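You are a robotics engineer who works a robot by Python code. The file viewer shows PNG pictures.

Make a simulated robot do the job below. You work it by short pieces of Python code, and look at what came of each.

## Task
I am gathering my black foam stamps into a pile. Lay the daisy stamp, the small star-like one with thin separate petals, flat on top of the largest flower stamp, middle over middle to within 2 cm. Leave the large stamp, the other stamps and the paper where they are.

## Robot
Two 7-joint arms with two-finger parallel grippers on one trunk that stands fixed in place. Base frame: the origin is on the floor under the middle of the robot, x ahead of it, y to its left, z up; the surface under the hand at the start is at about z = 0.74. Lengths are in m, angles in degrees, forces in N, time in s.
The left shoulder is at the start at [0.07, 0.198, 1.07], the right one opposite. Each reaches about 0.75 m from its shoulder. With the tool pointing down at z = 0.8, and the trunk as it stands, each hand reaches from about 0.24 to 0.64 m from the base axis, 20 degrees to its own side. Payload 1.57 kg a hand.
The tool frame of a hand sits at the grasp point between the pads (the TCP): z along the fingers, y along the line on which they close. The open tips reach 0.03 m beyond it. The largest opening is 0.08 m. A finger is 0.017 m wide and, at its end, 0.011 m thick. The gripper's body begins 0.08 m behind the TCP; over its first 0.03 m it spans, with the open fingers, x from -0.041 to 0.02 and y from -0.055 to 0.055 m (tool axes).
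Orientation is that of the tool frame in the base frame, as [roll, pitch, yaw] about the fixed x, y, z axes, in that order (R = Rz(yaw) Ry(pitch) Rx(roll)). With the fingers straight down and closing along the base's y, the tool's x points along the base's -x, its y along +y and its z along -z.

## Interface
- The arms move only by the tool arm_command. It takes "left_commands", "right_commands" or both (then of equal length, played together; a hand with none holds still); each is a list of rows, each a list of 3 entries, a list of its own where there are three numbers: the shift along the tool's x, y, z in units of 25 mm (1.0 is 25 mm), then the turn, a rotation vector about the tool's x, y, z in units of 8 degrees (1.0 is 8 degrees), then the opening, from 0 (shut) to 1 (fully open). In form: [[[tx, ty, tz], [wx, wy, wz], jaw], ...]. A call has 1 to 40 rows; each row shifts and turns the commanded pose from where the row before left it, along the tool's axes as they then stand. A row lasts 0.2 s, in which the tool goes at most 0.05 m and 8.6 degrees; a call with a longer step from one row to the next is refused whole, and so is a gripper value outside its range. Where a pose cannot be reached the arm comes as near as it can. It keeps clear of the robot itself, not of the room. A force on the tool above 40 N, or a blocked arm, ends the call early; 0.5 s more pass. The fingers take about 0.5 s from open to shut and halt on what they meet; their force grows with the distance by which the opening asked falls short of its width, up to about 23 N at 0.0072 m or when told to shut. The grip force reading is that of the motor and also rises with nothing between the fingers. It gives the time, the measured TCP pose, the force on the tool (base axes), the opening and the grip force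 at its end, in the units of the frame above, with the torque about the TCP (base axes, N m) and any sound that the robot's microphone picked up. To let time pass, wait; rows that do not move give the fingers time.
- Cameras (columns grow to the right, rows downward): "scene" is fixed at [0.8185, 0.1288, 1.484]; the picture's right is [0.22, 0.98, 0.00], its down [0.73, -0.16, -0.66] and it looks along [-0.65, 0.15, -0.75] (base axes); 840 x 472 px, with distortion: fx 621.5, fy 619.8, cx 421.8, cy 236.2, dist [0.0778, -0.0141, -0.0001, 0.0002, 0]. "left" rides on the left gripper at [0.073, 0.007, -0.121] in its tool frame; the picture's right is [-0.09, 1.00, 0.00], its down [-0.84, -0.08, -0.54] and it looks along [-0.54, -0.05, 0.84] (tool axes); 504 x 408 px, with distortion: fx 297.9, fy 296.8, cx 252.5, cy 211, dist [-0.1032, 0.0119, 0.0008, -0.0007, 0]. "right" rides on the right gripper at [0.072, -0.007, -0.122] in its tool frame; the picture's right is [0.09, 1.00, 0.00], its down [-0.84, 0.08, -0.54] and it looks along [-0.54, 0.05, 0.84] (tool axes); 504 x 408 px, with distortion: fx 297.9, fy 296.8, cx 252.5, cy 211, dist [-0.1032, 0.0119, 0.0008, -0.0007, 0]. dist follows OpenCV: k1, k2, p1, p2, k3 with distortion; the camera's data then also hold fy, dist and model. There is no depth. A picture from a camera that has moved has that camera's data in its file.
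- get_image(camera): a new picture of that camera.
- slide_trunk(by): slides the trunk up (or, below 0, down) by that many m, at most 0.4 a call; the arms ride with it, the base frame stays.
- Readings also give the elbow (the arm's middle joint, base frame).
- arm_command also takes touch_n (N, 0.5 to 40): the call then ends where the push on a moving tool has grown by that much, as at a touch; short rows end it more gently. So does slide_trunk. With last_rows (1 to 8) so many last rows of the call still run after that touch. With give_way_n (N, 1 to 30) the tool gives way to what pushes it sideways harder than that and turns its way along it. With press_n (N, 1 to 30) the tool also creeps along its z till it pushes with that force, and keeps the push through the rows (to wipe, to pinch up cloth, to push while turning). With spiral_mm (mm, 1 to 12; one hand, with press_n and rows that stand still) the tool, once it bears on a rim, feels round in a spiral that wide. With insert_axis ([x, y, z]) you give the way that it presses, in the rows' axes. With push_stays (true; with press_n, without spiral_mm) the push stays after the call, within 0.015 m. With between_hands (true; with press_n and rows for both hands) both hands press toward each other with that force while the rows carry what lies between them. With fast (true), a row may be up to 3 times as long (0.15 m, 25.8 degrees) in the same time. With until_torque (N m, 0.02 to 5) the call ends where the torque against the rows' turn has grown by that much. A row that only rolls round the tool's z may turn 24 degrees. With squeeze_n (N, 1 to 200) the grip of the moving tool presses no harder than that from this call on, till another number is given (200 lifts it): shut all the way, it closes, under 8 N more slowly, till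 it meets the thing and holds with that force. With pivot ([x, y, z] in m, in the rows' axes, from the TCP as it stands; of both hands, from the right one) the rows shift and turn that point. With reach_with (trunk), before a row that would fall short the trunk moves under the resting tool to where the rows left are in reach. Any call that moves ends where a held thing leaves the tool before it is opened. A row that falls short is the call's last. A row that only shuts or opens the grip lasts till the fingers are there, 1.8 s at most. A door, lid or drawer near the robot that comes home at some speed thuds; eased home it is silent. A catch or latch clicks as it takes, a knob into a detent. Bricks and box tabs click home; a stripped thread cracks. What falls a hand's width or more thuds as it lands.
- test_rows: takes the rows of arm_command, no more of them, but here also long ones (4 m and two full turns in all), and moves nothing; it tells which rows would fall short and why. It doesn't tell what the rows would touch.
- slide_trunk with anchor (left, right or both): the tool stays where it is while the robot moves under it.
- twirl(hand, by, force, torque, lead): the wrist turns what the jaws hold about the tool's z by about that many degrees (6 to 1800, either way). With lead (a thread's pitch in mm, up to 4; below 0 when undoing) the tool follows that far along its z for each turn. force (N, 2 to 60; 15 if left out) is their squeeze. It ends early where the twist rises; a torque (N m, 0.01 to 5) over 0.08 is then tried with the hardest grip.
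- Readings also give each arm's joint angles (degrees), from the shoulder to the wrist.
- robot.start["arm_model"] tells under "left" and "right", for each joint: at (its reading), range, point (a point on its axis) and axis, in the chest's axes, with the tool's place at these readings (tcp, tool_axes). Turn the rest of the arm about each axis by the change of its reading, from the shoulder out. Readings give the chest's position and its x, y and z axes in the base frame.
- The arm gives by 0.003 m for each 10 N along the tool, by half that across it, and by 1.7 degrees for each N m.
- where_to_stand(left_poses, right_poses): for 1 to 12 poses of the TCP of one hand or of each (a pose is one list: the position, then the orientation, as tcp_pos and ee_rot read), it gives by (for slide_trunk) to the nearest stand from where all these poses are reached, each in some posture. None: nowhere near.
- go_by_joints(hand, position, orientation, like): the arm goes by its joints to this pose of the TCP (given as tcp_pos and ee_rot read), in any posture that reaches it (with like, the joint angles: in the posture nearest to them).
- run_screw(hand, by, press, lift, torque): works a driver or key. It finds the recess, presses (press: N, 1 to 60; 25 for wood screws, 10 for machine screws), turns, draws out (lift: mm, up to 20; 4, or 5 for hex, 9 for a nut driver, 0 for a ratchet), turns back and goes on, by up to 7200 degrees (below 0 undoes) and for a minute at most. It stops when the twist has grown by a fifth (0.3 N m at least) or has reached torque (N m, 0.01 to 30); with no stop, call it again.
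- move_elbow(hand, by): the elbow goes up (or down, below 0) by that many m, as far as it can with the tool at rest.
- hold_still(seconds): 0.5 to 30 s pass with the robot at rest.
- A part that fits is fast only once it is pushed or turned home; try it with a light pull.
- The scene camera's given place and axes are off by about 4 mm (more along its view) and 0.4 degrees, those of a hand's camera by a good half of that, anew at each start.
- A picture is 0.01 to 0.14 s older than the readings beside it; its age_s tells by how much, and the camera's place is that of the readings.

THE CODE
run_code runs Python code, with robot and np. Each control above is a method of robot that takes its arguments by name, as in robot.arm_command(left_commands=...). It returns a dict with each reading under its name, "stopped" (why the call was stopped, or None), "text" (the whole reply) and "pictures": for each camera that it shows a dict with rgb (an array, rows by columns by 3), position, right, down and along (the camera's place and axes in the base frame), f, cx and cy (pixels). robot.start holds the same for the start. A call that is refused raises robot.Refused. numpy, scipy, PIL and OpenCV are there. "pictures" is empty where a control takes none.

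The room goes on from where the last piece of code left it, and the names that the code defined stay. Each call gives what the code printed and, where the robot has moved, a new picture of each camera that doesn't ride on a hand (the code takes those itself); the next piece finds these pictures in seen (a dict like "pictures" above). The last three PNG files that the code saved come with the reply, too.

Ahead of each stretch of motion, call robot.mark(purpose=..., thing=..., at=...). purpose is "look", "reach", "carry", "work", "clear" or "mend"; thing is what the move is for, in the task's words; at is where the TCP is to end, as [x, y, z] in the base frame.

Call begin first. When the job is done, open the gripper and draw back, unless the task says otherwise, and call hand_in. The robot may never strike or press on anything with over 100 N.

Request:
begin()

```text
The code runs in /workdir/runs/start0.
clock: 0.0
left_tcp_pos: [0.3688, 0.3953, 1.1145]
left_ee_rot: [-179.9, -0.1, 180.0]
left_force: [0.3, -0.1, 0.0]
left_moment: [0.04, -0.01, -0.02]
left_gripper_width: 0.0799
left_finger_force: 0.0
left_joint angles: [1.9, 123.2, 24.2, 95.0, 127.6, -108.9, 18.3]
left_elbow: [0.0884, 0.3986, 1.2158]
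right_tcp_pos: [0.452, 0.0409, 0.9503]
right_ee_rot: [-179.9, 0.1, -180.0]
right_force: [-0.3, -0.3, 0.7]
right_moment: [0.02, 0.03, 0.03]
right_gripper_width: 0.0803
right_finger_force: 0.1
right_joint angles: [95.5, 8.6, -79.4, 64.6, -90.0, 102.6, -123.6]
right_elbow: [0.3185, -0.2068, 1.096]
trunk travel left (down, up): [-0.643, 0.297]
chest position: [0.0023, 0.0006, 1.0703]
chest axes: [[1.0, 0.0004, -0.0025], [-0.0004, 1.0, -0.0013], [0.0025, 0.0013, 1.0]]
at 0 s; pictures: scene
```

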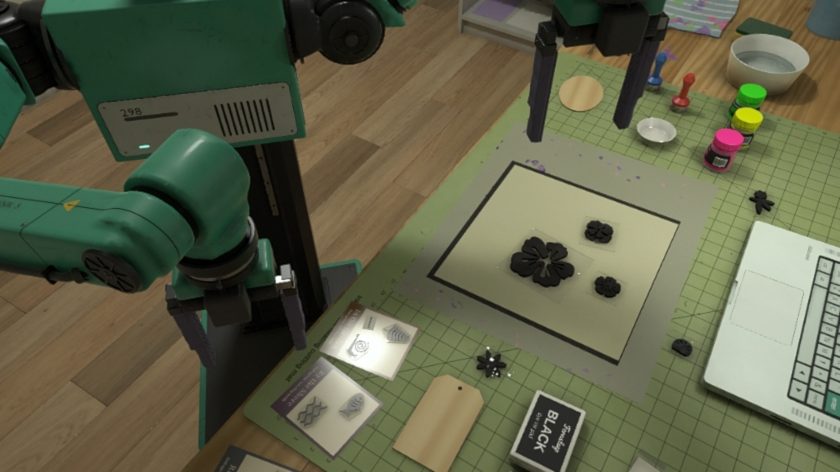

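```python
import cv2, json
from PIL import Image
print({k:(v if k not in('pictures','text') else None) for k,v in robot.start.items()})
P={}
for c in ['scene','left','right']:
    r=robot.get_image(camera=c); P[c]=r['pictures'][c]
    print(c,{k:v for k,v in P[c].items() if k!='rgb'})
im=Image.fromarray(P['scene']['rgb'])
im.crop((420,160,800,420)).resize((1520,1040),Image.BICUBIC).save('s.png')
Image.fromarray(P['left']['rgb']).resize((1008,816),Image.BICUBIC).save('l.png')
Image.fromarray(P['right']['rgb']).resize((1008,816),Image.BICUBIC).save('r.png')
```

```text
{'stopped': None, 'text': None, 'clock': 0.0, 'left_tcp_pos': [0.3688, 0.3953, 1.1145], 'left_ee_rot': [-179.9, -0.1, 180.0], 'left_force': [0.3, -0.1, 0.0], 'left_moment': [0.04, -0.01, -0.02], 'left_gripper_width': 0.0799, 'left_finger_force': 0.0, 'left_joint angles': [1.9, 123.2, 24.2, 95.0, 127.6, -108.9, 18.3], 'left_elbow': [0.0884, 0.3986, 1.2158], 'right_tcp_pos': [0.452, 0.0409, 0.9503], 'right_ee_rot': [-179.9, 0.1, -180.0], 'right_force': [-0.3, -0.3, 0.7], 'right_moment': [0.02, 0.03, 0.03], 'right_gripper_width': 0.0803, 'right_finger_force': 0.1, 'right_joint angles': [95.5, 8.6, -79.4, 64.6, -90.0, 102.6, -123.6], 'right_elbow': [0.3185, -0.2068, 1.096], 'trunk travel left (down, up)': [-0.643, 0.297], 'chest position': [0.0023, 0.0006, 1.0703], 'chest axes': [[1.0, 0.0004, -0.0025], [-0.0004, 1.0, -0.0013], [0.0025, 0.0013, 1.0]], 'pictures': None, 'arm_model': {'left': {'at': [1.95, 123.16, 24.19, 95.01, 127.57, -108.86, 18.28], 'range': [[-66.0, 170.0], [-23.0, 147.0], [-147.0, 147.0], [2.0, 144.0], [-164.0, 164.0], [-115.0, 115.0], [-172.0, 172.0]], 'point': [[0.0674, 0.1321, 0.0006], [0.0674, 0.1969, 0.0007], [0.0659, 0.2596, 0.0418], [0.0874, 0.3996, 0.148], [0.1709, 0.3952, 0.1939], [0.3629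, 0.3921, 0.2574], [0.3631, 0.3922, 0.2024]], 'axis': [[0.0, -1.0, -0.0013], [0.9993, 0.0, 0.0364], [0.0199, -0.8364, -0.5478], [0.4373, 0.5, -0.7475], [-0.8974, 0.2969, -0.3264], [-0.3132, -0.9497, -0.0027], [-0.004, -0.0016, 1.0]], 'slides': [False, False, False, False, False, False, False], 'tcp': [0.3637, 0.3925, 0.0474], 'tool_axes': [[-1.0, -0.0005, -0.004], [-0.0005, 1.0, 0.0016], [0.004, 0.0016, -1.0]]}, 'right': {'at': [95.5, 8.65, -79.38, 64.57, -90.03, 102.59, -123.6], 'range': [[-66.0, 170.0], [-23.0, 147.0], [-147.0, 147.0], [2.0, 144.0], [-164.0, 164.0], [-115.0, 115.0], [-172.0, 172.0]], 'point': [[0.0674, -0.135, 0.0003], [0.0674, -0.1998, 0.0002], [0.1411, -0.2111, 0.0075], [0.3167, -0.2104, 0.03], [0.3891, -0.1516, 0.0503], [0.4458, 0.0377, 0.0931], [0.446, 0.0378, 0.0381]], 'axis': [[0.0, -1.0, -0.0013], [0.0984, 0.0013, -0.9952], [0.9838, -0.1505, 0.097], [-0.1242, -0.1835, 0.9751], [0.539, 0.8127, 0.2216], [-0.8331, 0.5532, -0.0025], [0.0042, 0.0018, -1.0]], 'slides': [False, False, False, False, False, False, False], 'tcp': [0.4466, 0.0381, -0.1169], 'tool_axes': [[-1.0, -0.0002, -0.0042], [-0.0002, 1.0, 0.0018], [0.0042, 0.0018, -1.0]]}}}
scene {'position': array([0.8185, 0.1288, 1.484 ]), 'right': array([0.2194, 0.9756, 0.    ]), 'down': array([ 0.7302, -0.1642, -0.6632]), 'along': array([-0.6471,  0.1455, -0.7484]), 'f': 621.5, 'cx': 421.8, 'cy': 236.2, 'fy': 619.8, 'dist': array([ 0.0778, -0.0141, -0.0001,  0.0002,  0.    ]), 'model': 'radial', 'age_s': 0.083}
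left {'position': array([0.2971, 0.4025, 1.2358]), 'right': array([9.060e-02, 9.959e-01, 7.000e-04]), 'down': array([ 0.8376, -0.0766,  0.541 ]), 'along': array([ 0.5387, -0.0485, -0.841 ]), 'f': 297.9, 'cx': 252.5, 'cy': 211.0, 'fy': 296.8, 'dist': array([-0.1032,  0.0119,  0.0008, -0.0007,  0.    ]), 'model': 'radial', 'age_s': 0.023}
right {'position': array([0.3789, 0.0345, 1.0721]), 'right': array([-9.210e-02,  9.958e-01, -5.000e-04]), 'down': array([0.8368, 0.0777, 0.542 ]), 'along': array([ 0.5398,  0.0495, -0.8404]), 'f': 297.9, 'cx': 252.5, 'cy': 211.0, 'fy': 296.8, 'dist': array([-0.1032,  0.0119,  0.0008, -0.0007,  0.    ]), 'model': 'radial', 'age_s': 0.029}
at 0 s; pictures: s.png, l.png, r.png
```

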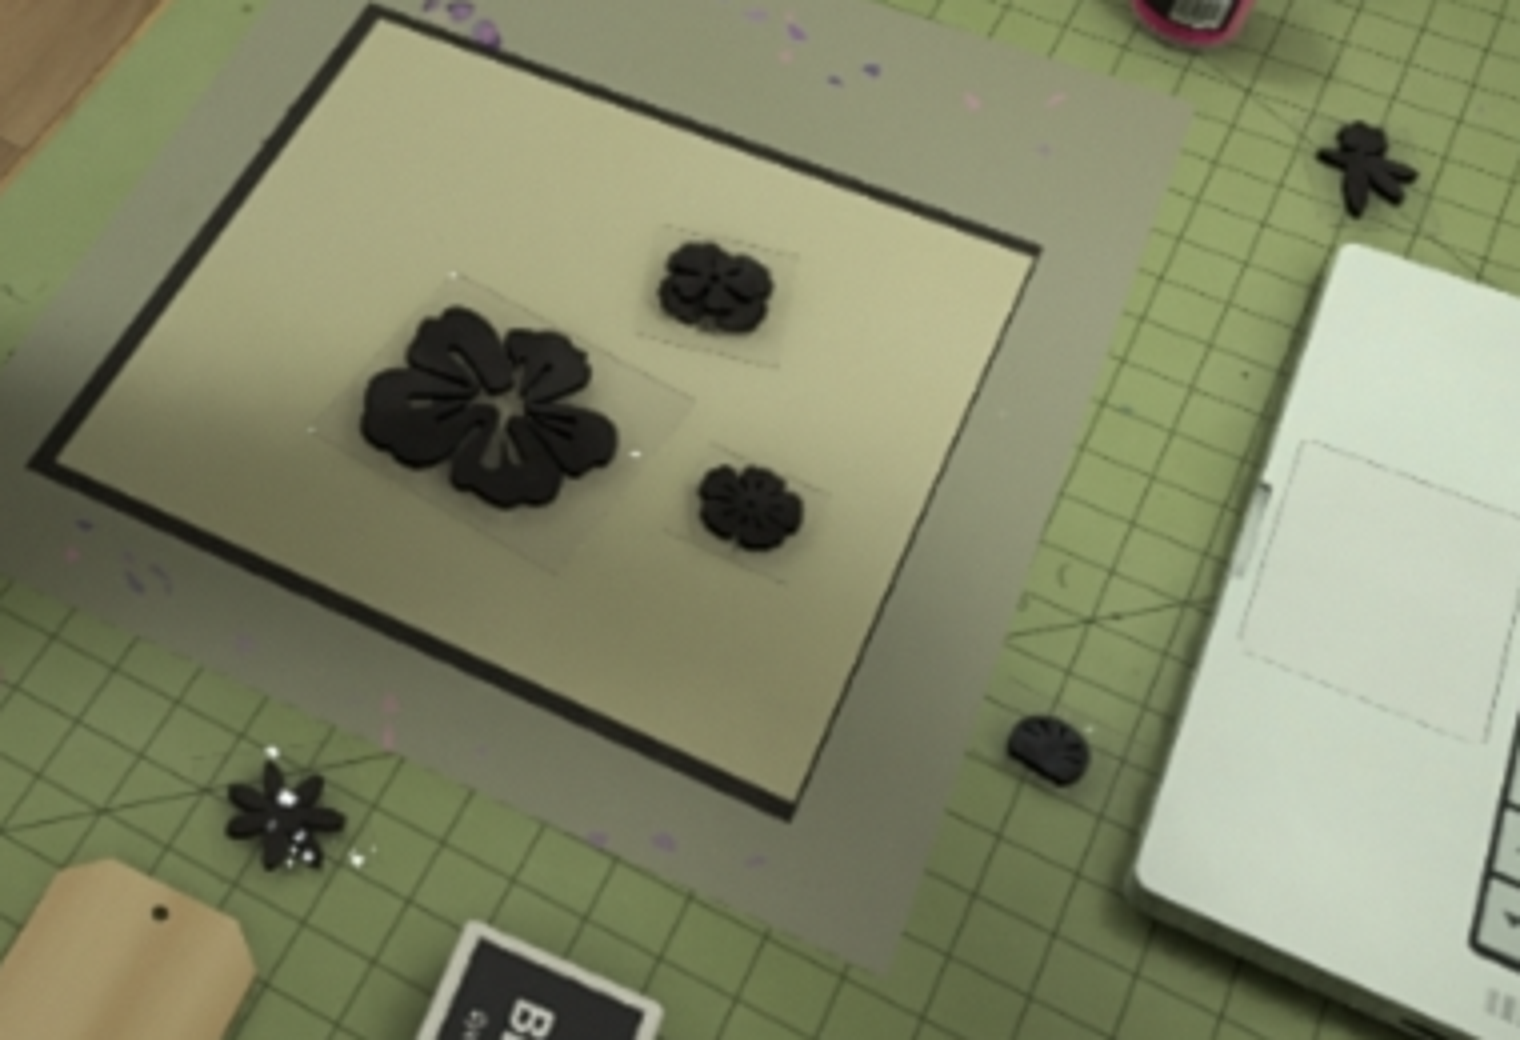

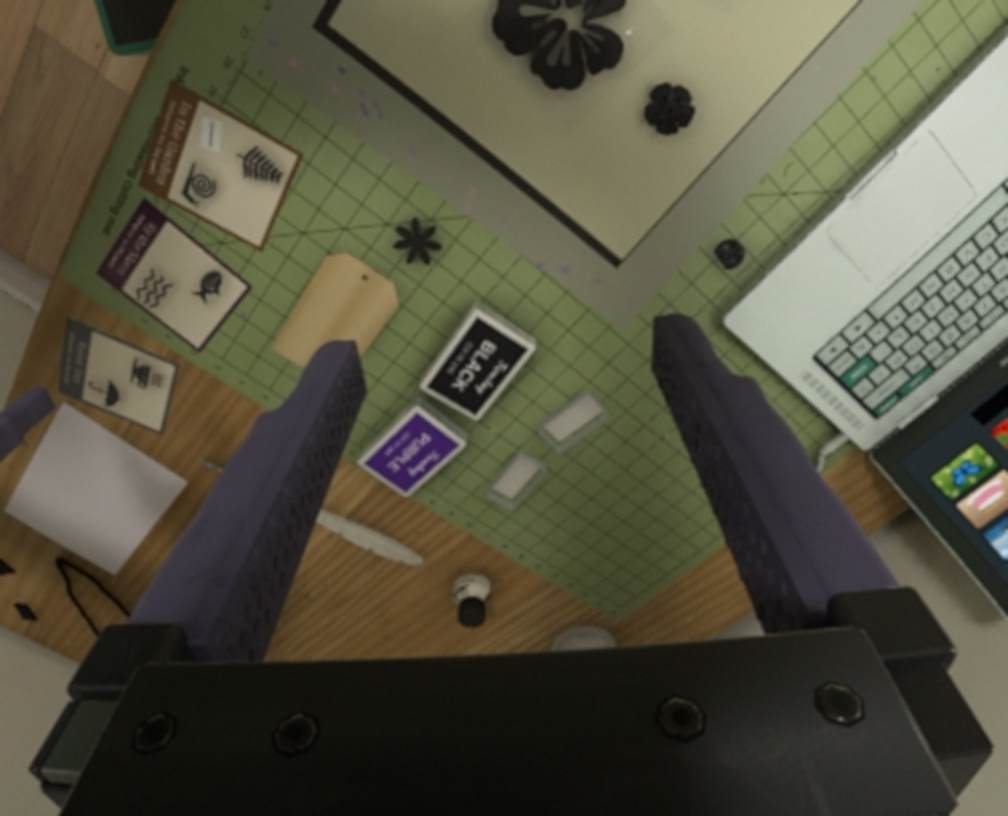

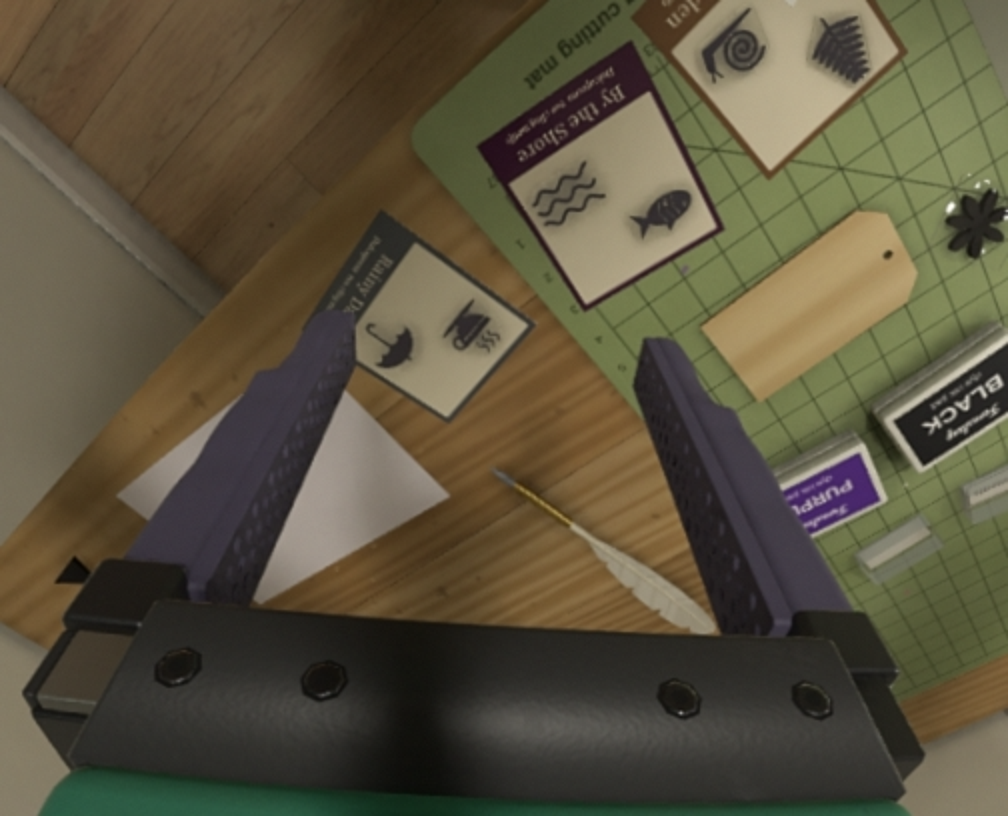

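```python
def ray(p,uv):
    K=np.array([[p['f'],0,p['cx']],[0,p['fy'],p['cy']],[0,0,1]])
    x,y=cv2.undistortPoints(np.array([[uv]],float),K,np.array(p['dist'])).ravel()
    d=p['along']+x*p['right']+y*p['down']
    return np.array(p['position']),d/np.linalg.norm(d)
def onz(p,uv,z):
    o,d=ray(p,uv); return o+d*(z-o[2])/d[2]
def proj(p,X):
    X=np.atleast_2d(X)-p['position']
    c=np.stack([X@p['right'],X@p['down'],X@p['along']],1)
    K=np.array([[p['f'],0,p['cx']],[0,p['fy'],p['cy']],[0,0,1]])
    return cv2.projectPoints(c,np.zeros(3),np.zeros(3),K,np.array(p['dist']))[0].reshape(-1,2)
def tri(obs):
    A=np.zeros((3,3));b=np.zeros(3);R=[]
    for p,uv in obs:
        o,d=ray(p,uv);M=np.eye(3)-np.outer(d,d);A+=M;b+=M@o;R.append((M,o))
    X=np.linalg.solve(A,b)
    return X.round(4),[round(float(np.linalg.norm(M@(X-o))),4) for M,o in R]
def ortho(p,c,z,half=0.05,n=600):
    # picture: up = +x, left = +y
    g=np.linspace(half,-half,n)
    xx,yy=np.meshgrid(c[0]+g,c[1]+g,indexing='ij')
    uv=proj(p,np.stack([xx.ravel(),yy.ravel(),np.full(n*n,z)],1)).astype(np.float32)
    return cv2.remap(p['rgb'],uv[:,0].reshape(n,n),uv[:,1].reshape(n,n),cv2.INTER_CUBIC)
S,L,R=P['scene'],P['left'],P['right']
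def sc(u,v): return (420+(u+.5)/4-.5,160+(v+.5)/4-.5)
def h(u,v): return ((u+.5)/2-.5,(v+.5)/2-.5)
print('daisy',tri([(S,sc(284,815)),(L,h(417,241)),(R,h(977,221))]))
print('hole',tri([(S,sc(160,913)),(L,h(364.5,277.5)),(R,h(888,255))]))
print('big',tri([(S,sc(503,403)),(L,h(570,15))]))
print('small',tri([(S,sc(750,505)),(L,h(669,108))]))
print('corner',tri([(S,sc(792,823)),(L,h(619,269))]))
print('corner',tri([(S,sc(26,466)),(L,h(313,26))]))
print('card',tri([(S,(392,380)),(L,h(263,251)),(R,h(771,179))]))
print('card',tri([(S,(383,403)),(L,h(251,286)),(R,h(725,230))]))
d=tri([(S,sc(284,815)),(L,h(417,241)),(R,h(977,221))])[0]
Image.fromarray(np.hstack([ortho(p,d,d[2]) for p in (S,L,R)])).save('o.png')
b=tri([(S,sc(503,403)),(L,h(570,15))])[0]
Image.fromarray(np.hstack([ortho(p,b,b[2],0.08,800) for p in (S,L)])).save('o2.png')
Image.fromarray(ortho(S,[0.38,0.35],0.74,0.25,1000)).save('o3.png')
```

```text
daisy (array([0.4251, 0.3143, 0.7438]), [0.0035, 0.0035, 0.0019])
hole (array([0.4516, 0.2644, 0.7459]), [0.0035, 0.0035, 0.0016])
big (array([0.2725, 0.4478, 0.7477]), [0.003, 0.003])
small (array([0.3395, 0.5178, 0.7507]), [0.0034, 0.0034])
corner (array([0.4629, 0.4796, 0.7469]), [0.0045, 0.0045])
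corner (array([0.2597, 0.2643, 0.7421]), [0.0034, 0.0034])
card (array([0.4201, 0.1817, 0.7435]), [0.004, 0.0036, 0.0014])
card (array([0.4496, 0.1633, 0.7451]), [0.0029, 0.0027, 0.0017])
at 0 s; pictures: o.png, o2.png, o3.png
```

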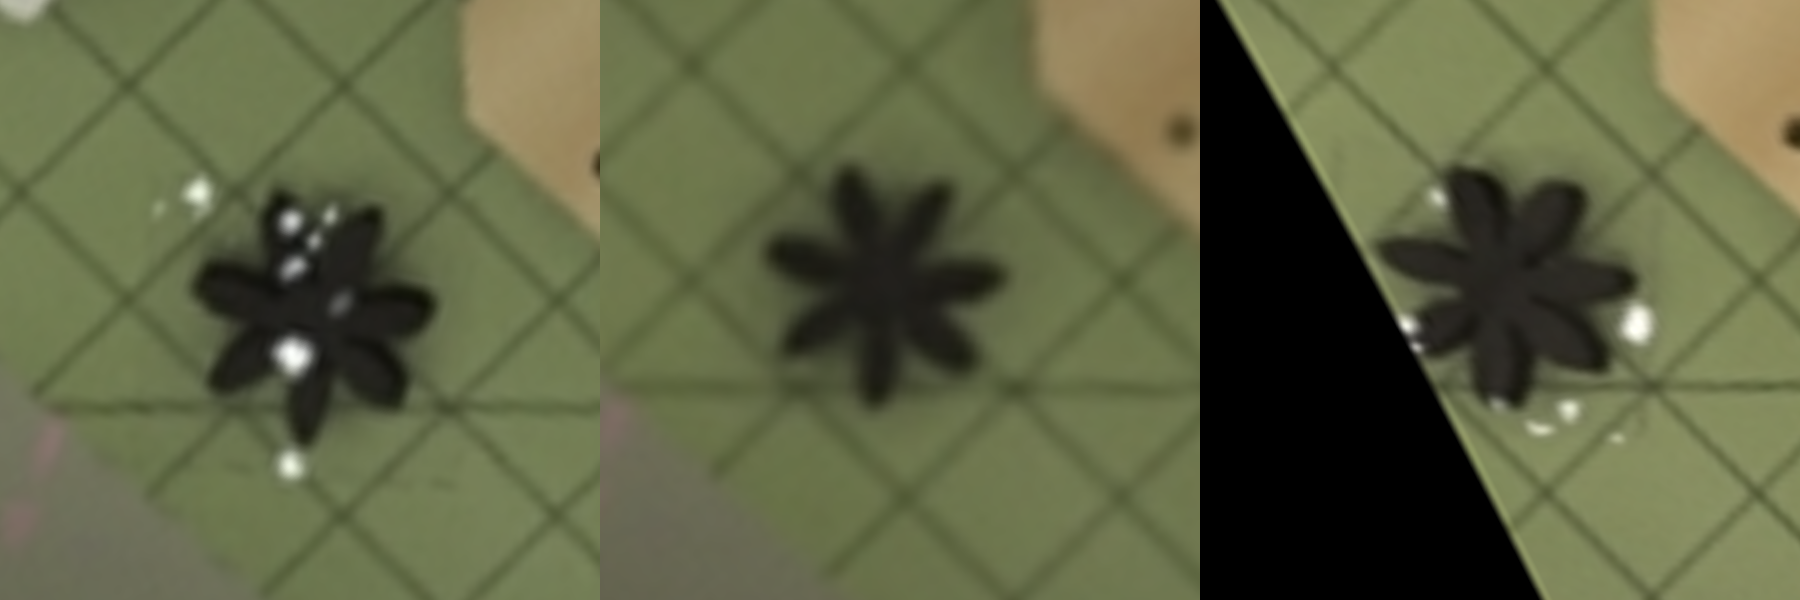

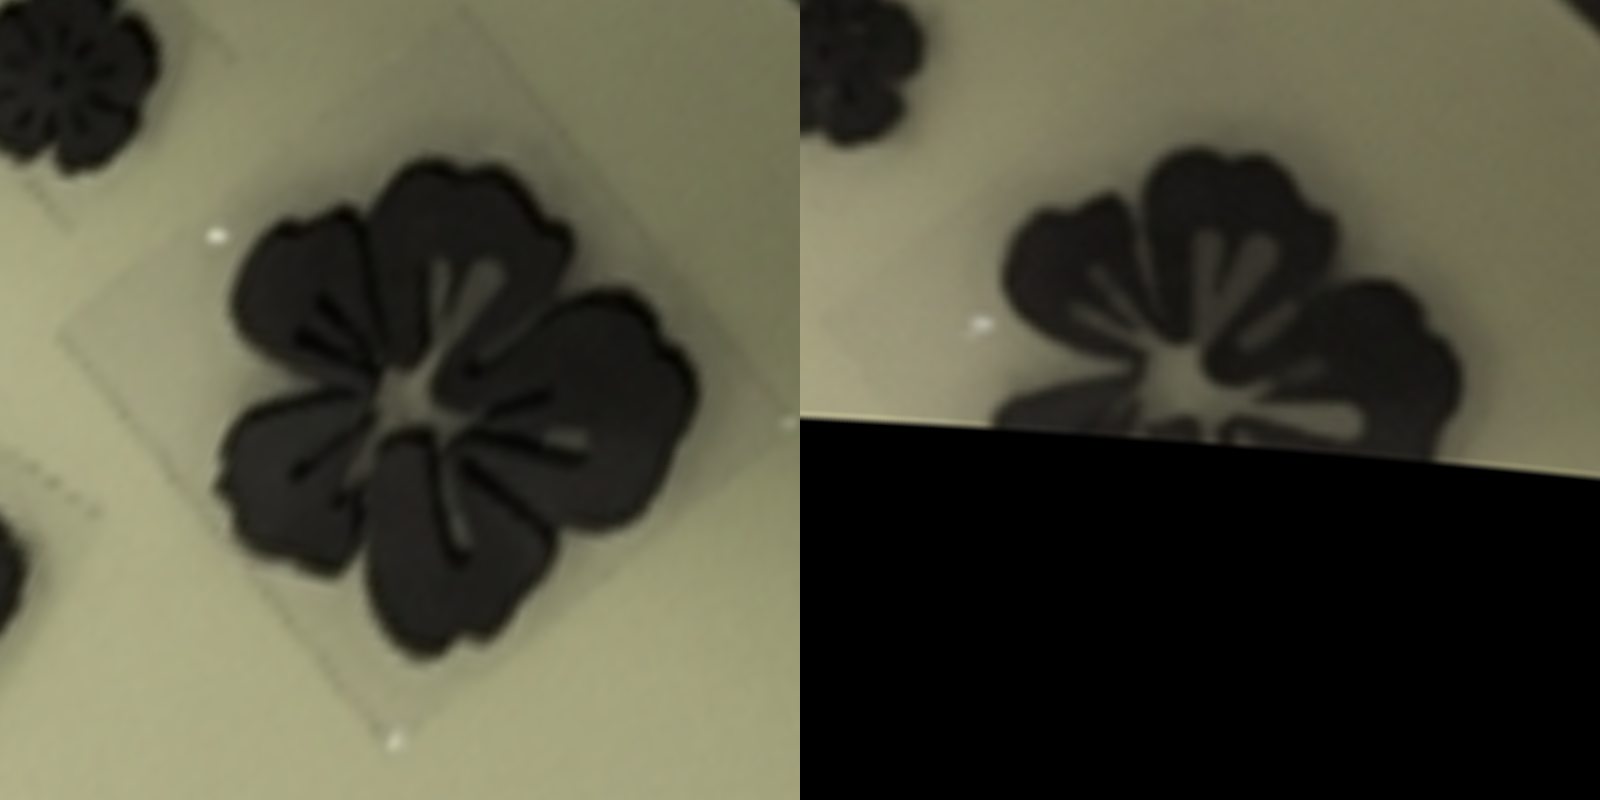

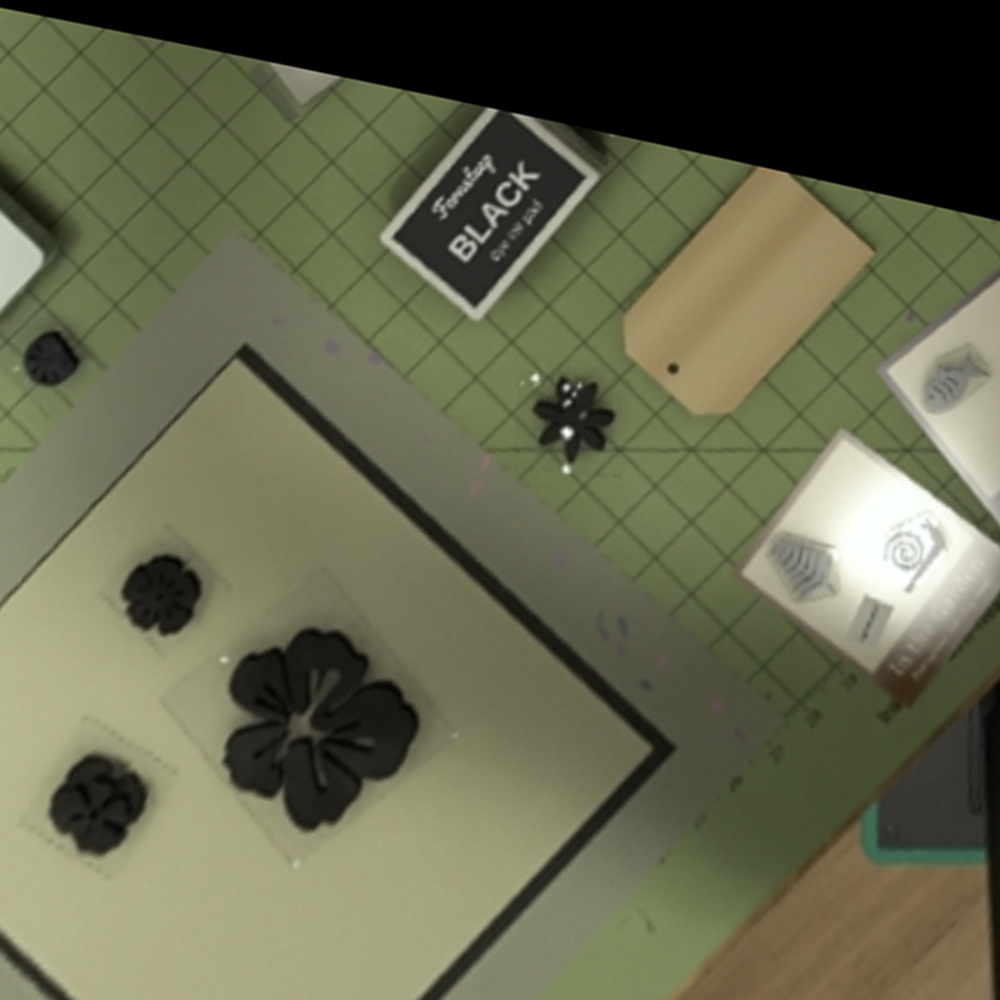

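```python
def avg(c,n=8):
    ps=[robot.get_image(camera=c)['pictures'][c] for i in range(n)]
    p=dict(ps[-1]); p['rgb']=np.mean([q['rgb'].astype(np.float32) for q in ps],0); return p
SA,LA,RA=avg('scene'),avg('left'),avg('right')
def enh(o,g=6,s=40):
    y=o.astype(np.float32).mean(2)
    m=cv2.medianBlur(np.clip(y,0,255).astype(np.uint8),2*s+1).astype(np.float32)
    m=cv2.GaussianBlur(m,(0,0),8)
    return np.clip(128+g*(y-m),0,255).astype(np.uint8)
def u8(o): return np.clip(o,0,255).astype(np.uint8)
Image.fromarray(np.hstack([enh(ortho(p,d,d[2])) for p in (SA,LA,RA)])).save('o.png')
Image.fromarray(np.hstack([enh(ortho(p,b,b[2],0.1,800)) for p in (SA,LA)])).save('o2.png')
Image.fromarray(u8(SA['rgb'][200:320,490:640]*1.4)).resize((1200,960),Image.BICUBIC).save('o3.png')
```

```text
at 0 s; pictures: o.png, o2.png, o3.png
```

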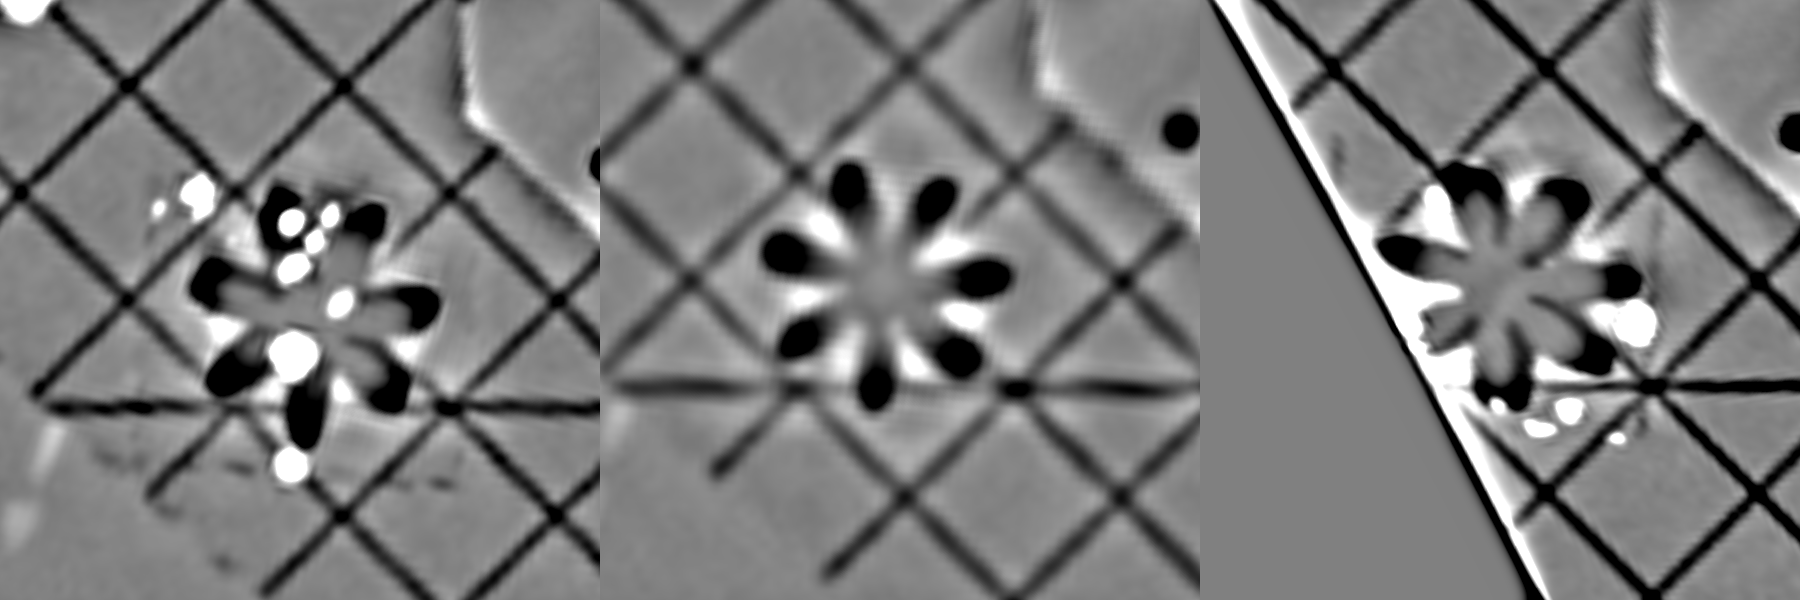

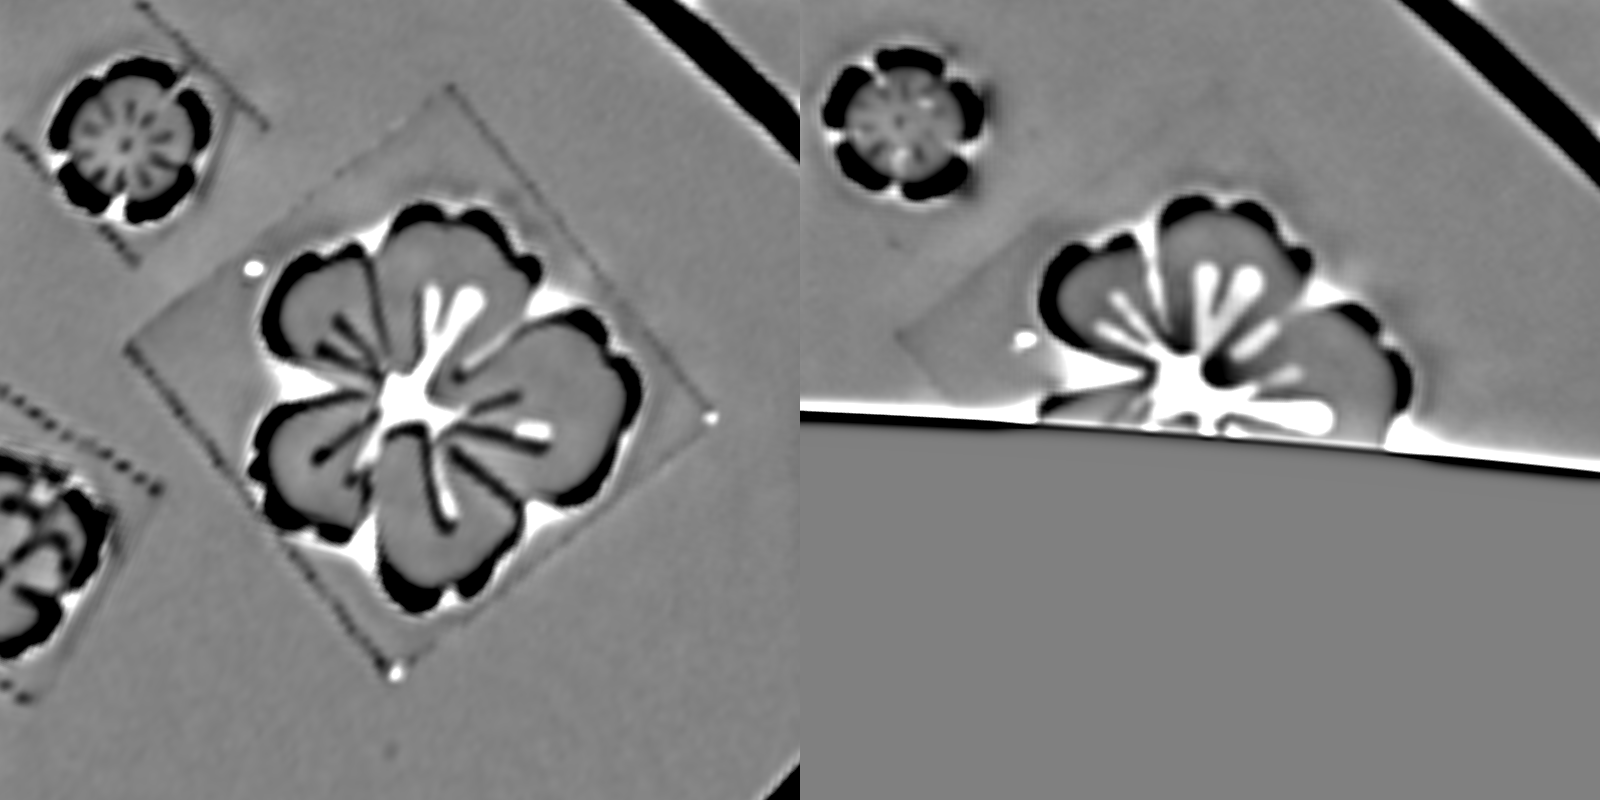

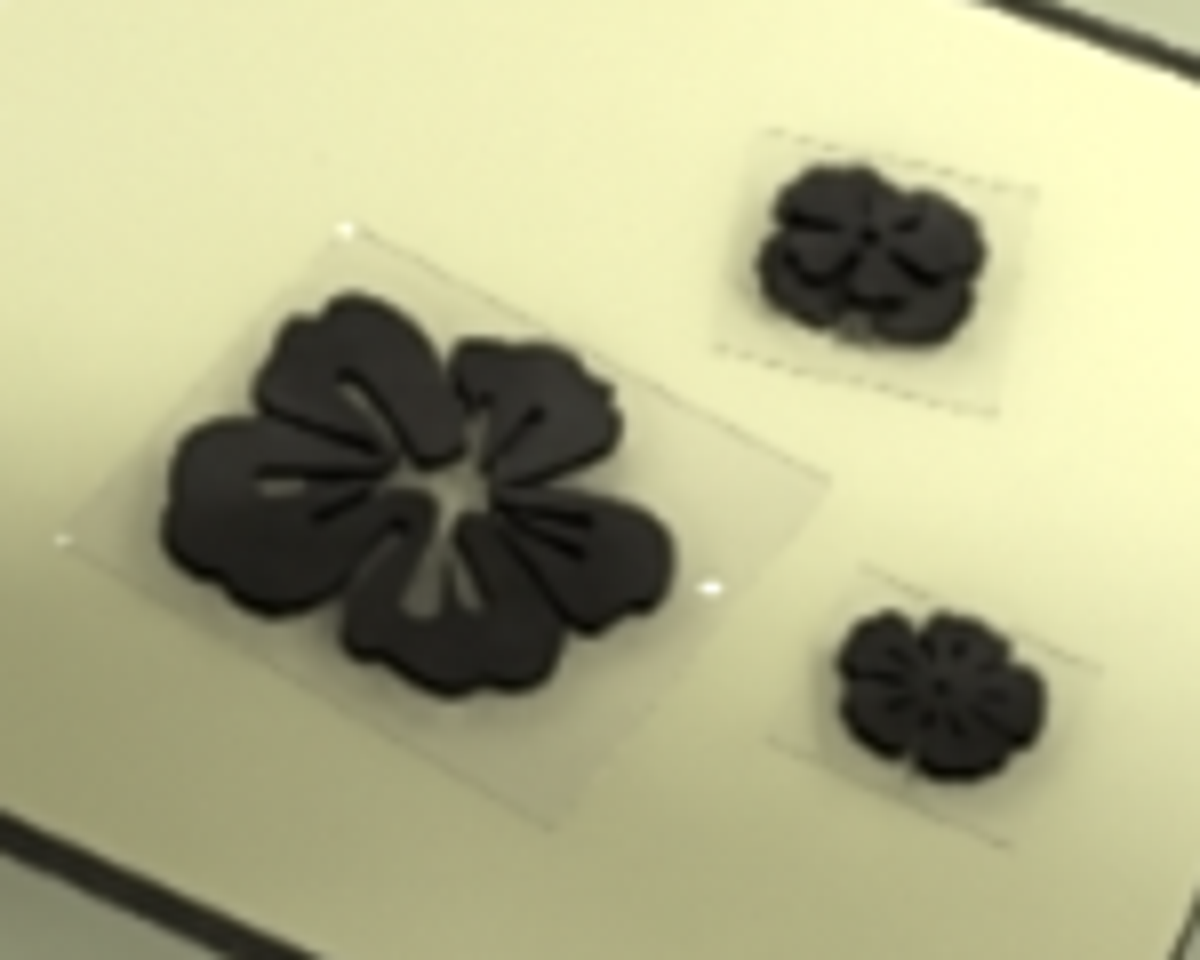

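```python
from scipy.spatial.transform import Rotation as Rot, Slerp
def RR(e): return Rot.from_euler('xyz',e,degrees=True)
def rows_from(p0,R0,poses):
    rows=[];p=np.array(p0,float);Rc=R0
    for q,Rq,j in poses:
        t=Rc.inv().apply(np.array(q)-p)/0.025
        w=np.degrees((Rc.inv()*Rq).as_rotvec())/8
        rows.append([t.tolist(),w.tolist(),float(j)]);p=np.array(q,float);Rc=Rq
    return rows
def seg(p0,R0,j0,p1,R1,j1,n,ease=True):
    sl=Slerp([0,1],Rot.concatenate([R0,R1]));out=[]
    for i in range(1,n+1):
        s=i/n
        if ease: s=s*s*(3-2*s)
        out.append((np.array(p0)*(1-s)+np.array(p1)*s,sl(s),j0*(1-s)+j1*s))
    return out
st=robot.start
p0=np.array(st['left_tcp_pos']);R0=RR(st['left_ee_rot'])
Rg=RR([180,0,175])
pre=np.array([0.427,0.316,0.825])
path=seg(p0,R0,1,pre,Rg,0.85,12)
full=path+[([0.427,0.316,0.77],Rg,.85),([0.427,0.316,0.81],Rg,.5),([0.35,0.38,0.82],Rg,.5),([0.273,0.444,0.81],Rg,.5),([0.273,0.444,0.775],Rg,.5),([0.273,0.444,0.9],Rg,.5)]
print(robot.test_rows(left_commands=rows_from(p0,R0,full))['text'])
print(tri([(L,h(417,241)),(R,h(977,221))]),tri([(L,h(364.5,277.5)),(R,h(888,255))]))
```

```text
every row is in reach
(array([0.4273, 0.3165, 0.7389]), [0.0006, 0.0006]) (array([0.454 , 0.2665, 0.7412]), [0.0002, 0.0002])
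at 0 s; pictures: scene
```

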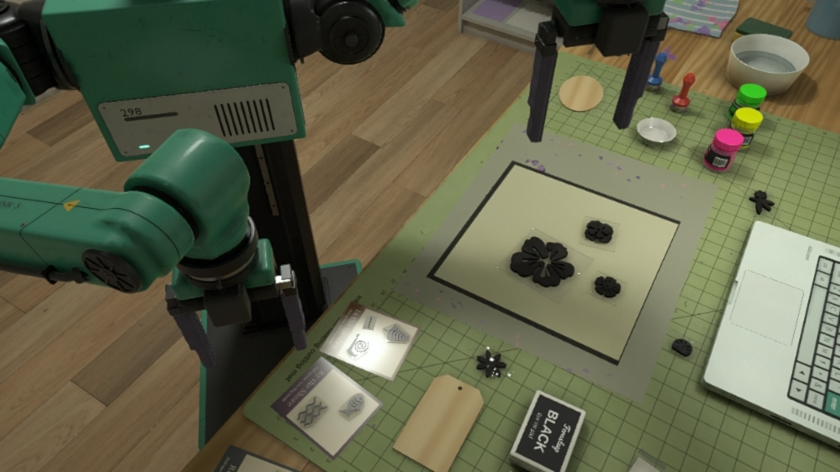

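```python
robot.mark(purpose="reach",thing="daisy stamp",at=pre.tolist())
path=seg(p0,R0,1,pre,Rg,0.8,12)
r=robot.arm_command(left_commands=rows_from(p0,R0,path));print(r['text'])
L1=avg('left',6)
Image.fromarray(u8(L1['rgb'])).resize((1260,1020),Image.BICUBIC).save('l.png')
o=ortho(L1,[0.427,0.316],0.741,0.05,800)
Image.fromarray(np.hstack([u8(o*1.4),np.dstack([enh(o,6,80)]*3)])).save('o.png')
```

```text
clock: 3.5
left_tcp_pos: [0.4263, 0.3165, 0.8258]
left_ee_rot: [180.0, 0.1, 175.1]
left_force: [-0.4, 0.0, -0.6]
left_moment: [0.01, 0.01, 0.0]
left_gripper_width: 0.0649
left_finger_force: 0.0
left_joint angles: [-35.6, 121.8, 19.2, 117.2, 105.3, -61.0, 33.5]
left_elbow: [0.1732, 0.4069, 1.1675]
right_tcp_pos: [0.452, 0.0411, 0.9506]
right_ee_rot: [-179.9, 0.0, -180.0]
right_force: [0.0, -1.0, 0.0]
right_moment: [0.01, 0.01, 0.01]
right_gripper_width: 0.0803
right_finger_force: 0.1
right_joint angles: [95.5, 8.5, -79.4, 64.5, -90.0, 102.6, -123.6]
right_elbow: [0.3194, -0.2076, 1.1011]
left joints allow a turn about the tool's z of: [200.0, -150.0]
trunk travel left (down, up): [-0.643, 0.297]
chest position: [0.0022, 0.0006, 1.0713]
chest axes: [[1.0, 0.0, -0.0028], [0.0, 1.0, -0.0011], [0.0028, 0.0011, 1.0]]
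at 4 s; pictures: scene, l.png, o.png
```

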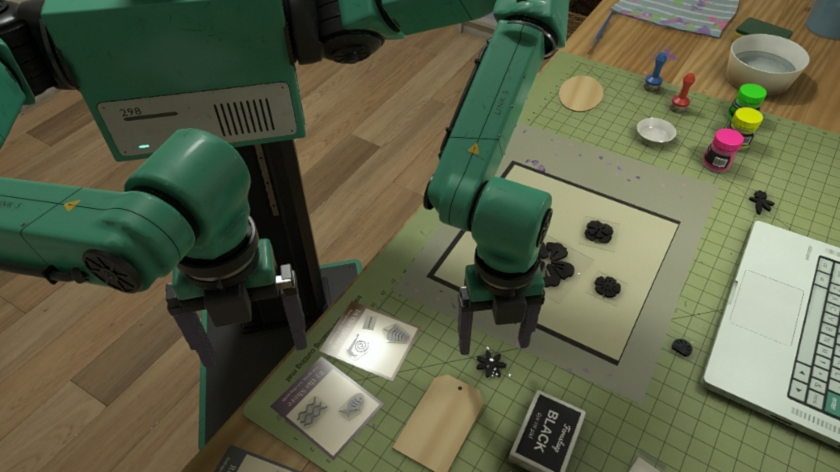

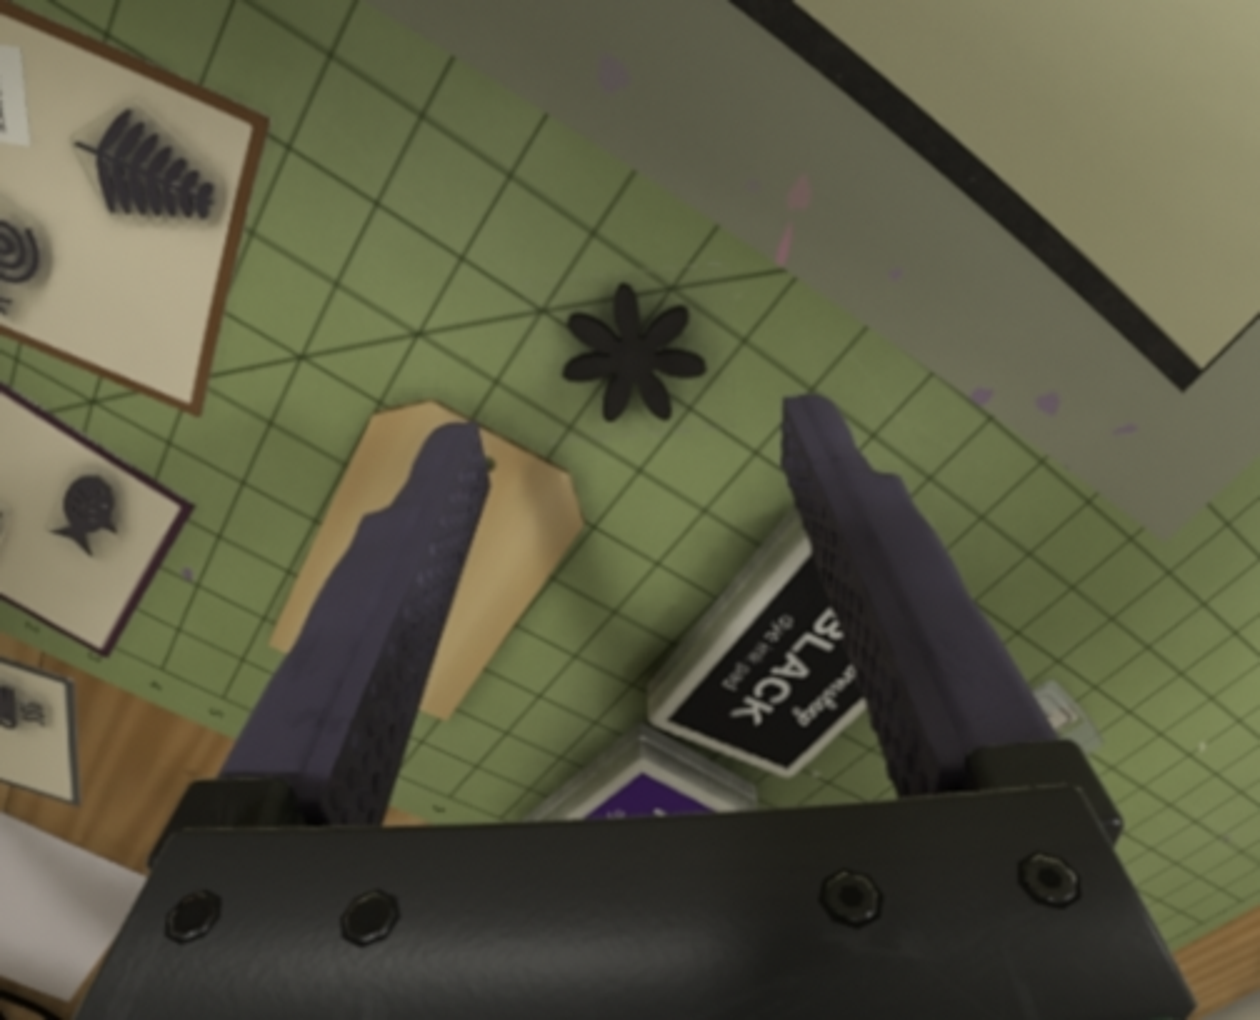

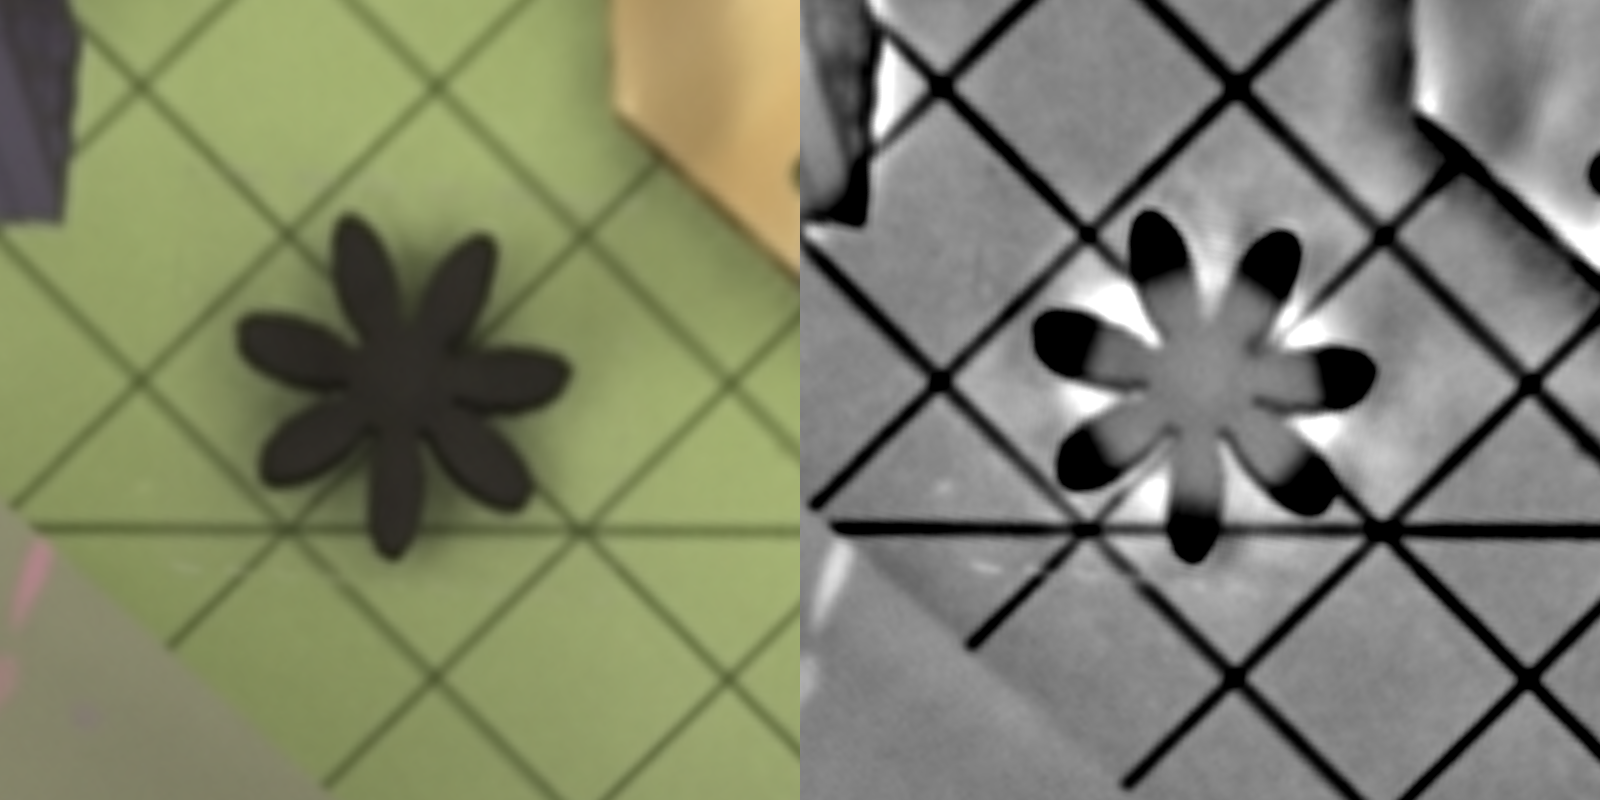

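```python
from scipy.optimize import least_squares
from scipy.ndimage import map_coordinates
# grid crossings: index (i,j) -> g0 + i*a + j*b
g0=np.array([0.427-(529-400)/8000,0.316-(582-400)/8000]);a=np.array([0.018,0.018]);bb=np.array([0.018,-0.018])
n=121;half=0.012
yy,xx=np.mgrid[-30:31,-30:31]
T=-np.maximum(np.exp(-((xx-yy)/1.414)**2/(2*3.5**2)),np.exp(-((xx+yy)/1.414)**2/(2*3.5**2))).astype(np.float32)
cams={'S':SA,'L0':LA,'R':RA,'L1':L1};obs=[]
for k,p in cams.items():
    cnt=0
    for i in range(-6,14):
        for j in range(-9,10):
            c=g0+i*a+j*bb
            uv=proj(p,[*c,0.743])[0];H,W=p['rgb'].shape[:2]
            if not(12<uv[0]<W-12 and 12<uv[1]<H-12): continue
            o=ortho(p,c,0.743,half,n)
            m=o.reshape(-1,3).mean(0)
            if not(m[1]>m[0]*1.03 and m[1]>m[2]*1.35): continue
            cc=cv2.matchTemplate(o.mean(2).astype(np.float32),T,cv2.TM_CCOEFF_NORMED)
            _,mx,_,loc=cv2.minMaxLoc(cc)
            if mx<0.8: continue
            X=[c[0]-(loc[1]-30)*0.0002,c[1]-(loc[0]-30)*0.0002,0.743]
            obs.append((k,i,j,proj(p,X)[0]));cnt+=1
    print(k,cnt)
def adj(p,e):
    B=np.stack([p['right'],p['down'],p['along']],1)
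    B2=B@Rot.from_rotvec(e[3:]).as_matrix()
    q=dict(p);q['position']=p['position']+B@e[:3];q['right'],q['down'],q['along']=B2.T;return q
def getc(x): return {'S':adj(SA,x[5:11]),'L0':adj(LA,x[11:17]),'L1':adj(L1,x[11:17]),'R':adj(RA,x[17:23])}
def res(x):
    C=getc(x);out=[]
    A=x[4]*np.array([np.cos(x[3]),np.sin(x[3])]);B=np.array([A[1],-A[0]])
    for k in C:
        o=[q for q in obs if q[0]==k]
        X=np.array([[*(x[:2]+q[1]*A+q[2]*B),x[2]] for q in o])
        out.append(((proj(C[k],X)-np.array([q[3] for q in o]))/0.4).ravel())
    sg=np.r_[[.004]*3,[.007]*3,[.0022]*3,[.004]*3,[.0022]*3,[.004]*3]
    out.append(x[5:]/sg);return np.concatenate(out)
x0=np.r_[g0,0.743,np.pi/4,0.0254,np.zeros(18)]
f=least_squares(res,x0,loss='soft_l1',x_scale=0.001)
print(f.x.round(4),np.std(f.fun)*.4,np.sqrt(np.diag(np.linalg.inv(f.jac.T@f.jac)))[:5].round(4))
C=getc(f.x);EX=f.x.copy()
zt=f.x[2]
Image.fromarray(np.vstack([np.hstack([u8(ortho(C[k],[0.427,0.316],z,0.035,560)**0.7*7) for k in('S','L1','R')]) for z in (zt,zt+0.005)])).save('o.png')
```

```text
S 57
L0 17
R 24
L1 45
[ 4.067e-01  2.914e-01  7.464e-01  7.790e-01  2.530e-02  1.700e-03
 -2.700e-03  1.600e-03 -9.000e-04  1.500e-03  4.200e-03 -2.200e-03
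 -1.700e-03  4.000e-04  1.300e-03 -5.200e-03  0.000e+00  7.000e-04
 -1.600e-03 -6.600e-03  1.200e-03 -1.400e-03  5.100e-03] 0.1392306445841357 [0.0019 0.0019 0.0023 0.0027 0.0001]
code6:45: RuntimeWarning: invalid value encountered in power
  Image.fromarray(np.vstack([np.hstack([u8(ortho(C[k],[0.427,0.316],z,0.035,560)**0.7*7) for k in('S','L1','R')]) for z in (zt,zt+0.005)])).save('o.png')
code3:11: RuntimeWarning: invalid value encountered in cast
  def u8(o): return np.clip(o,0,255).astype(np.uint8)
at 4 s; pictures: o.png
```

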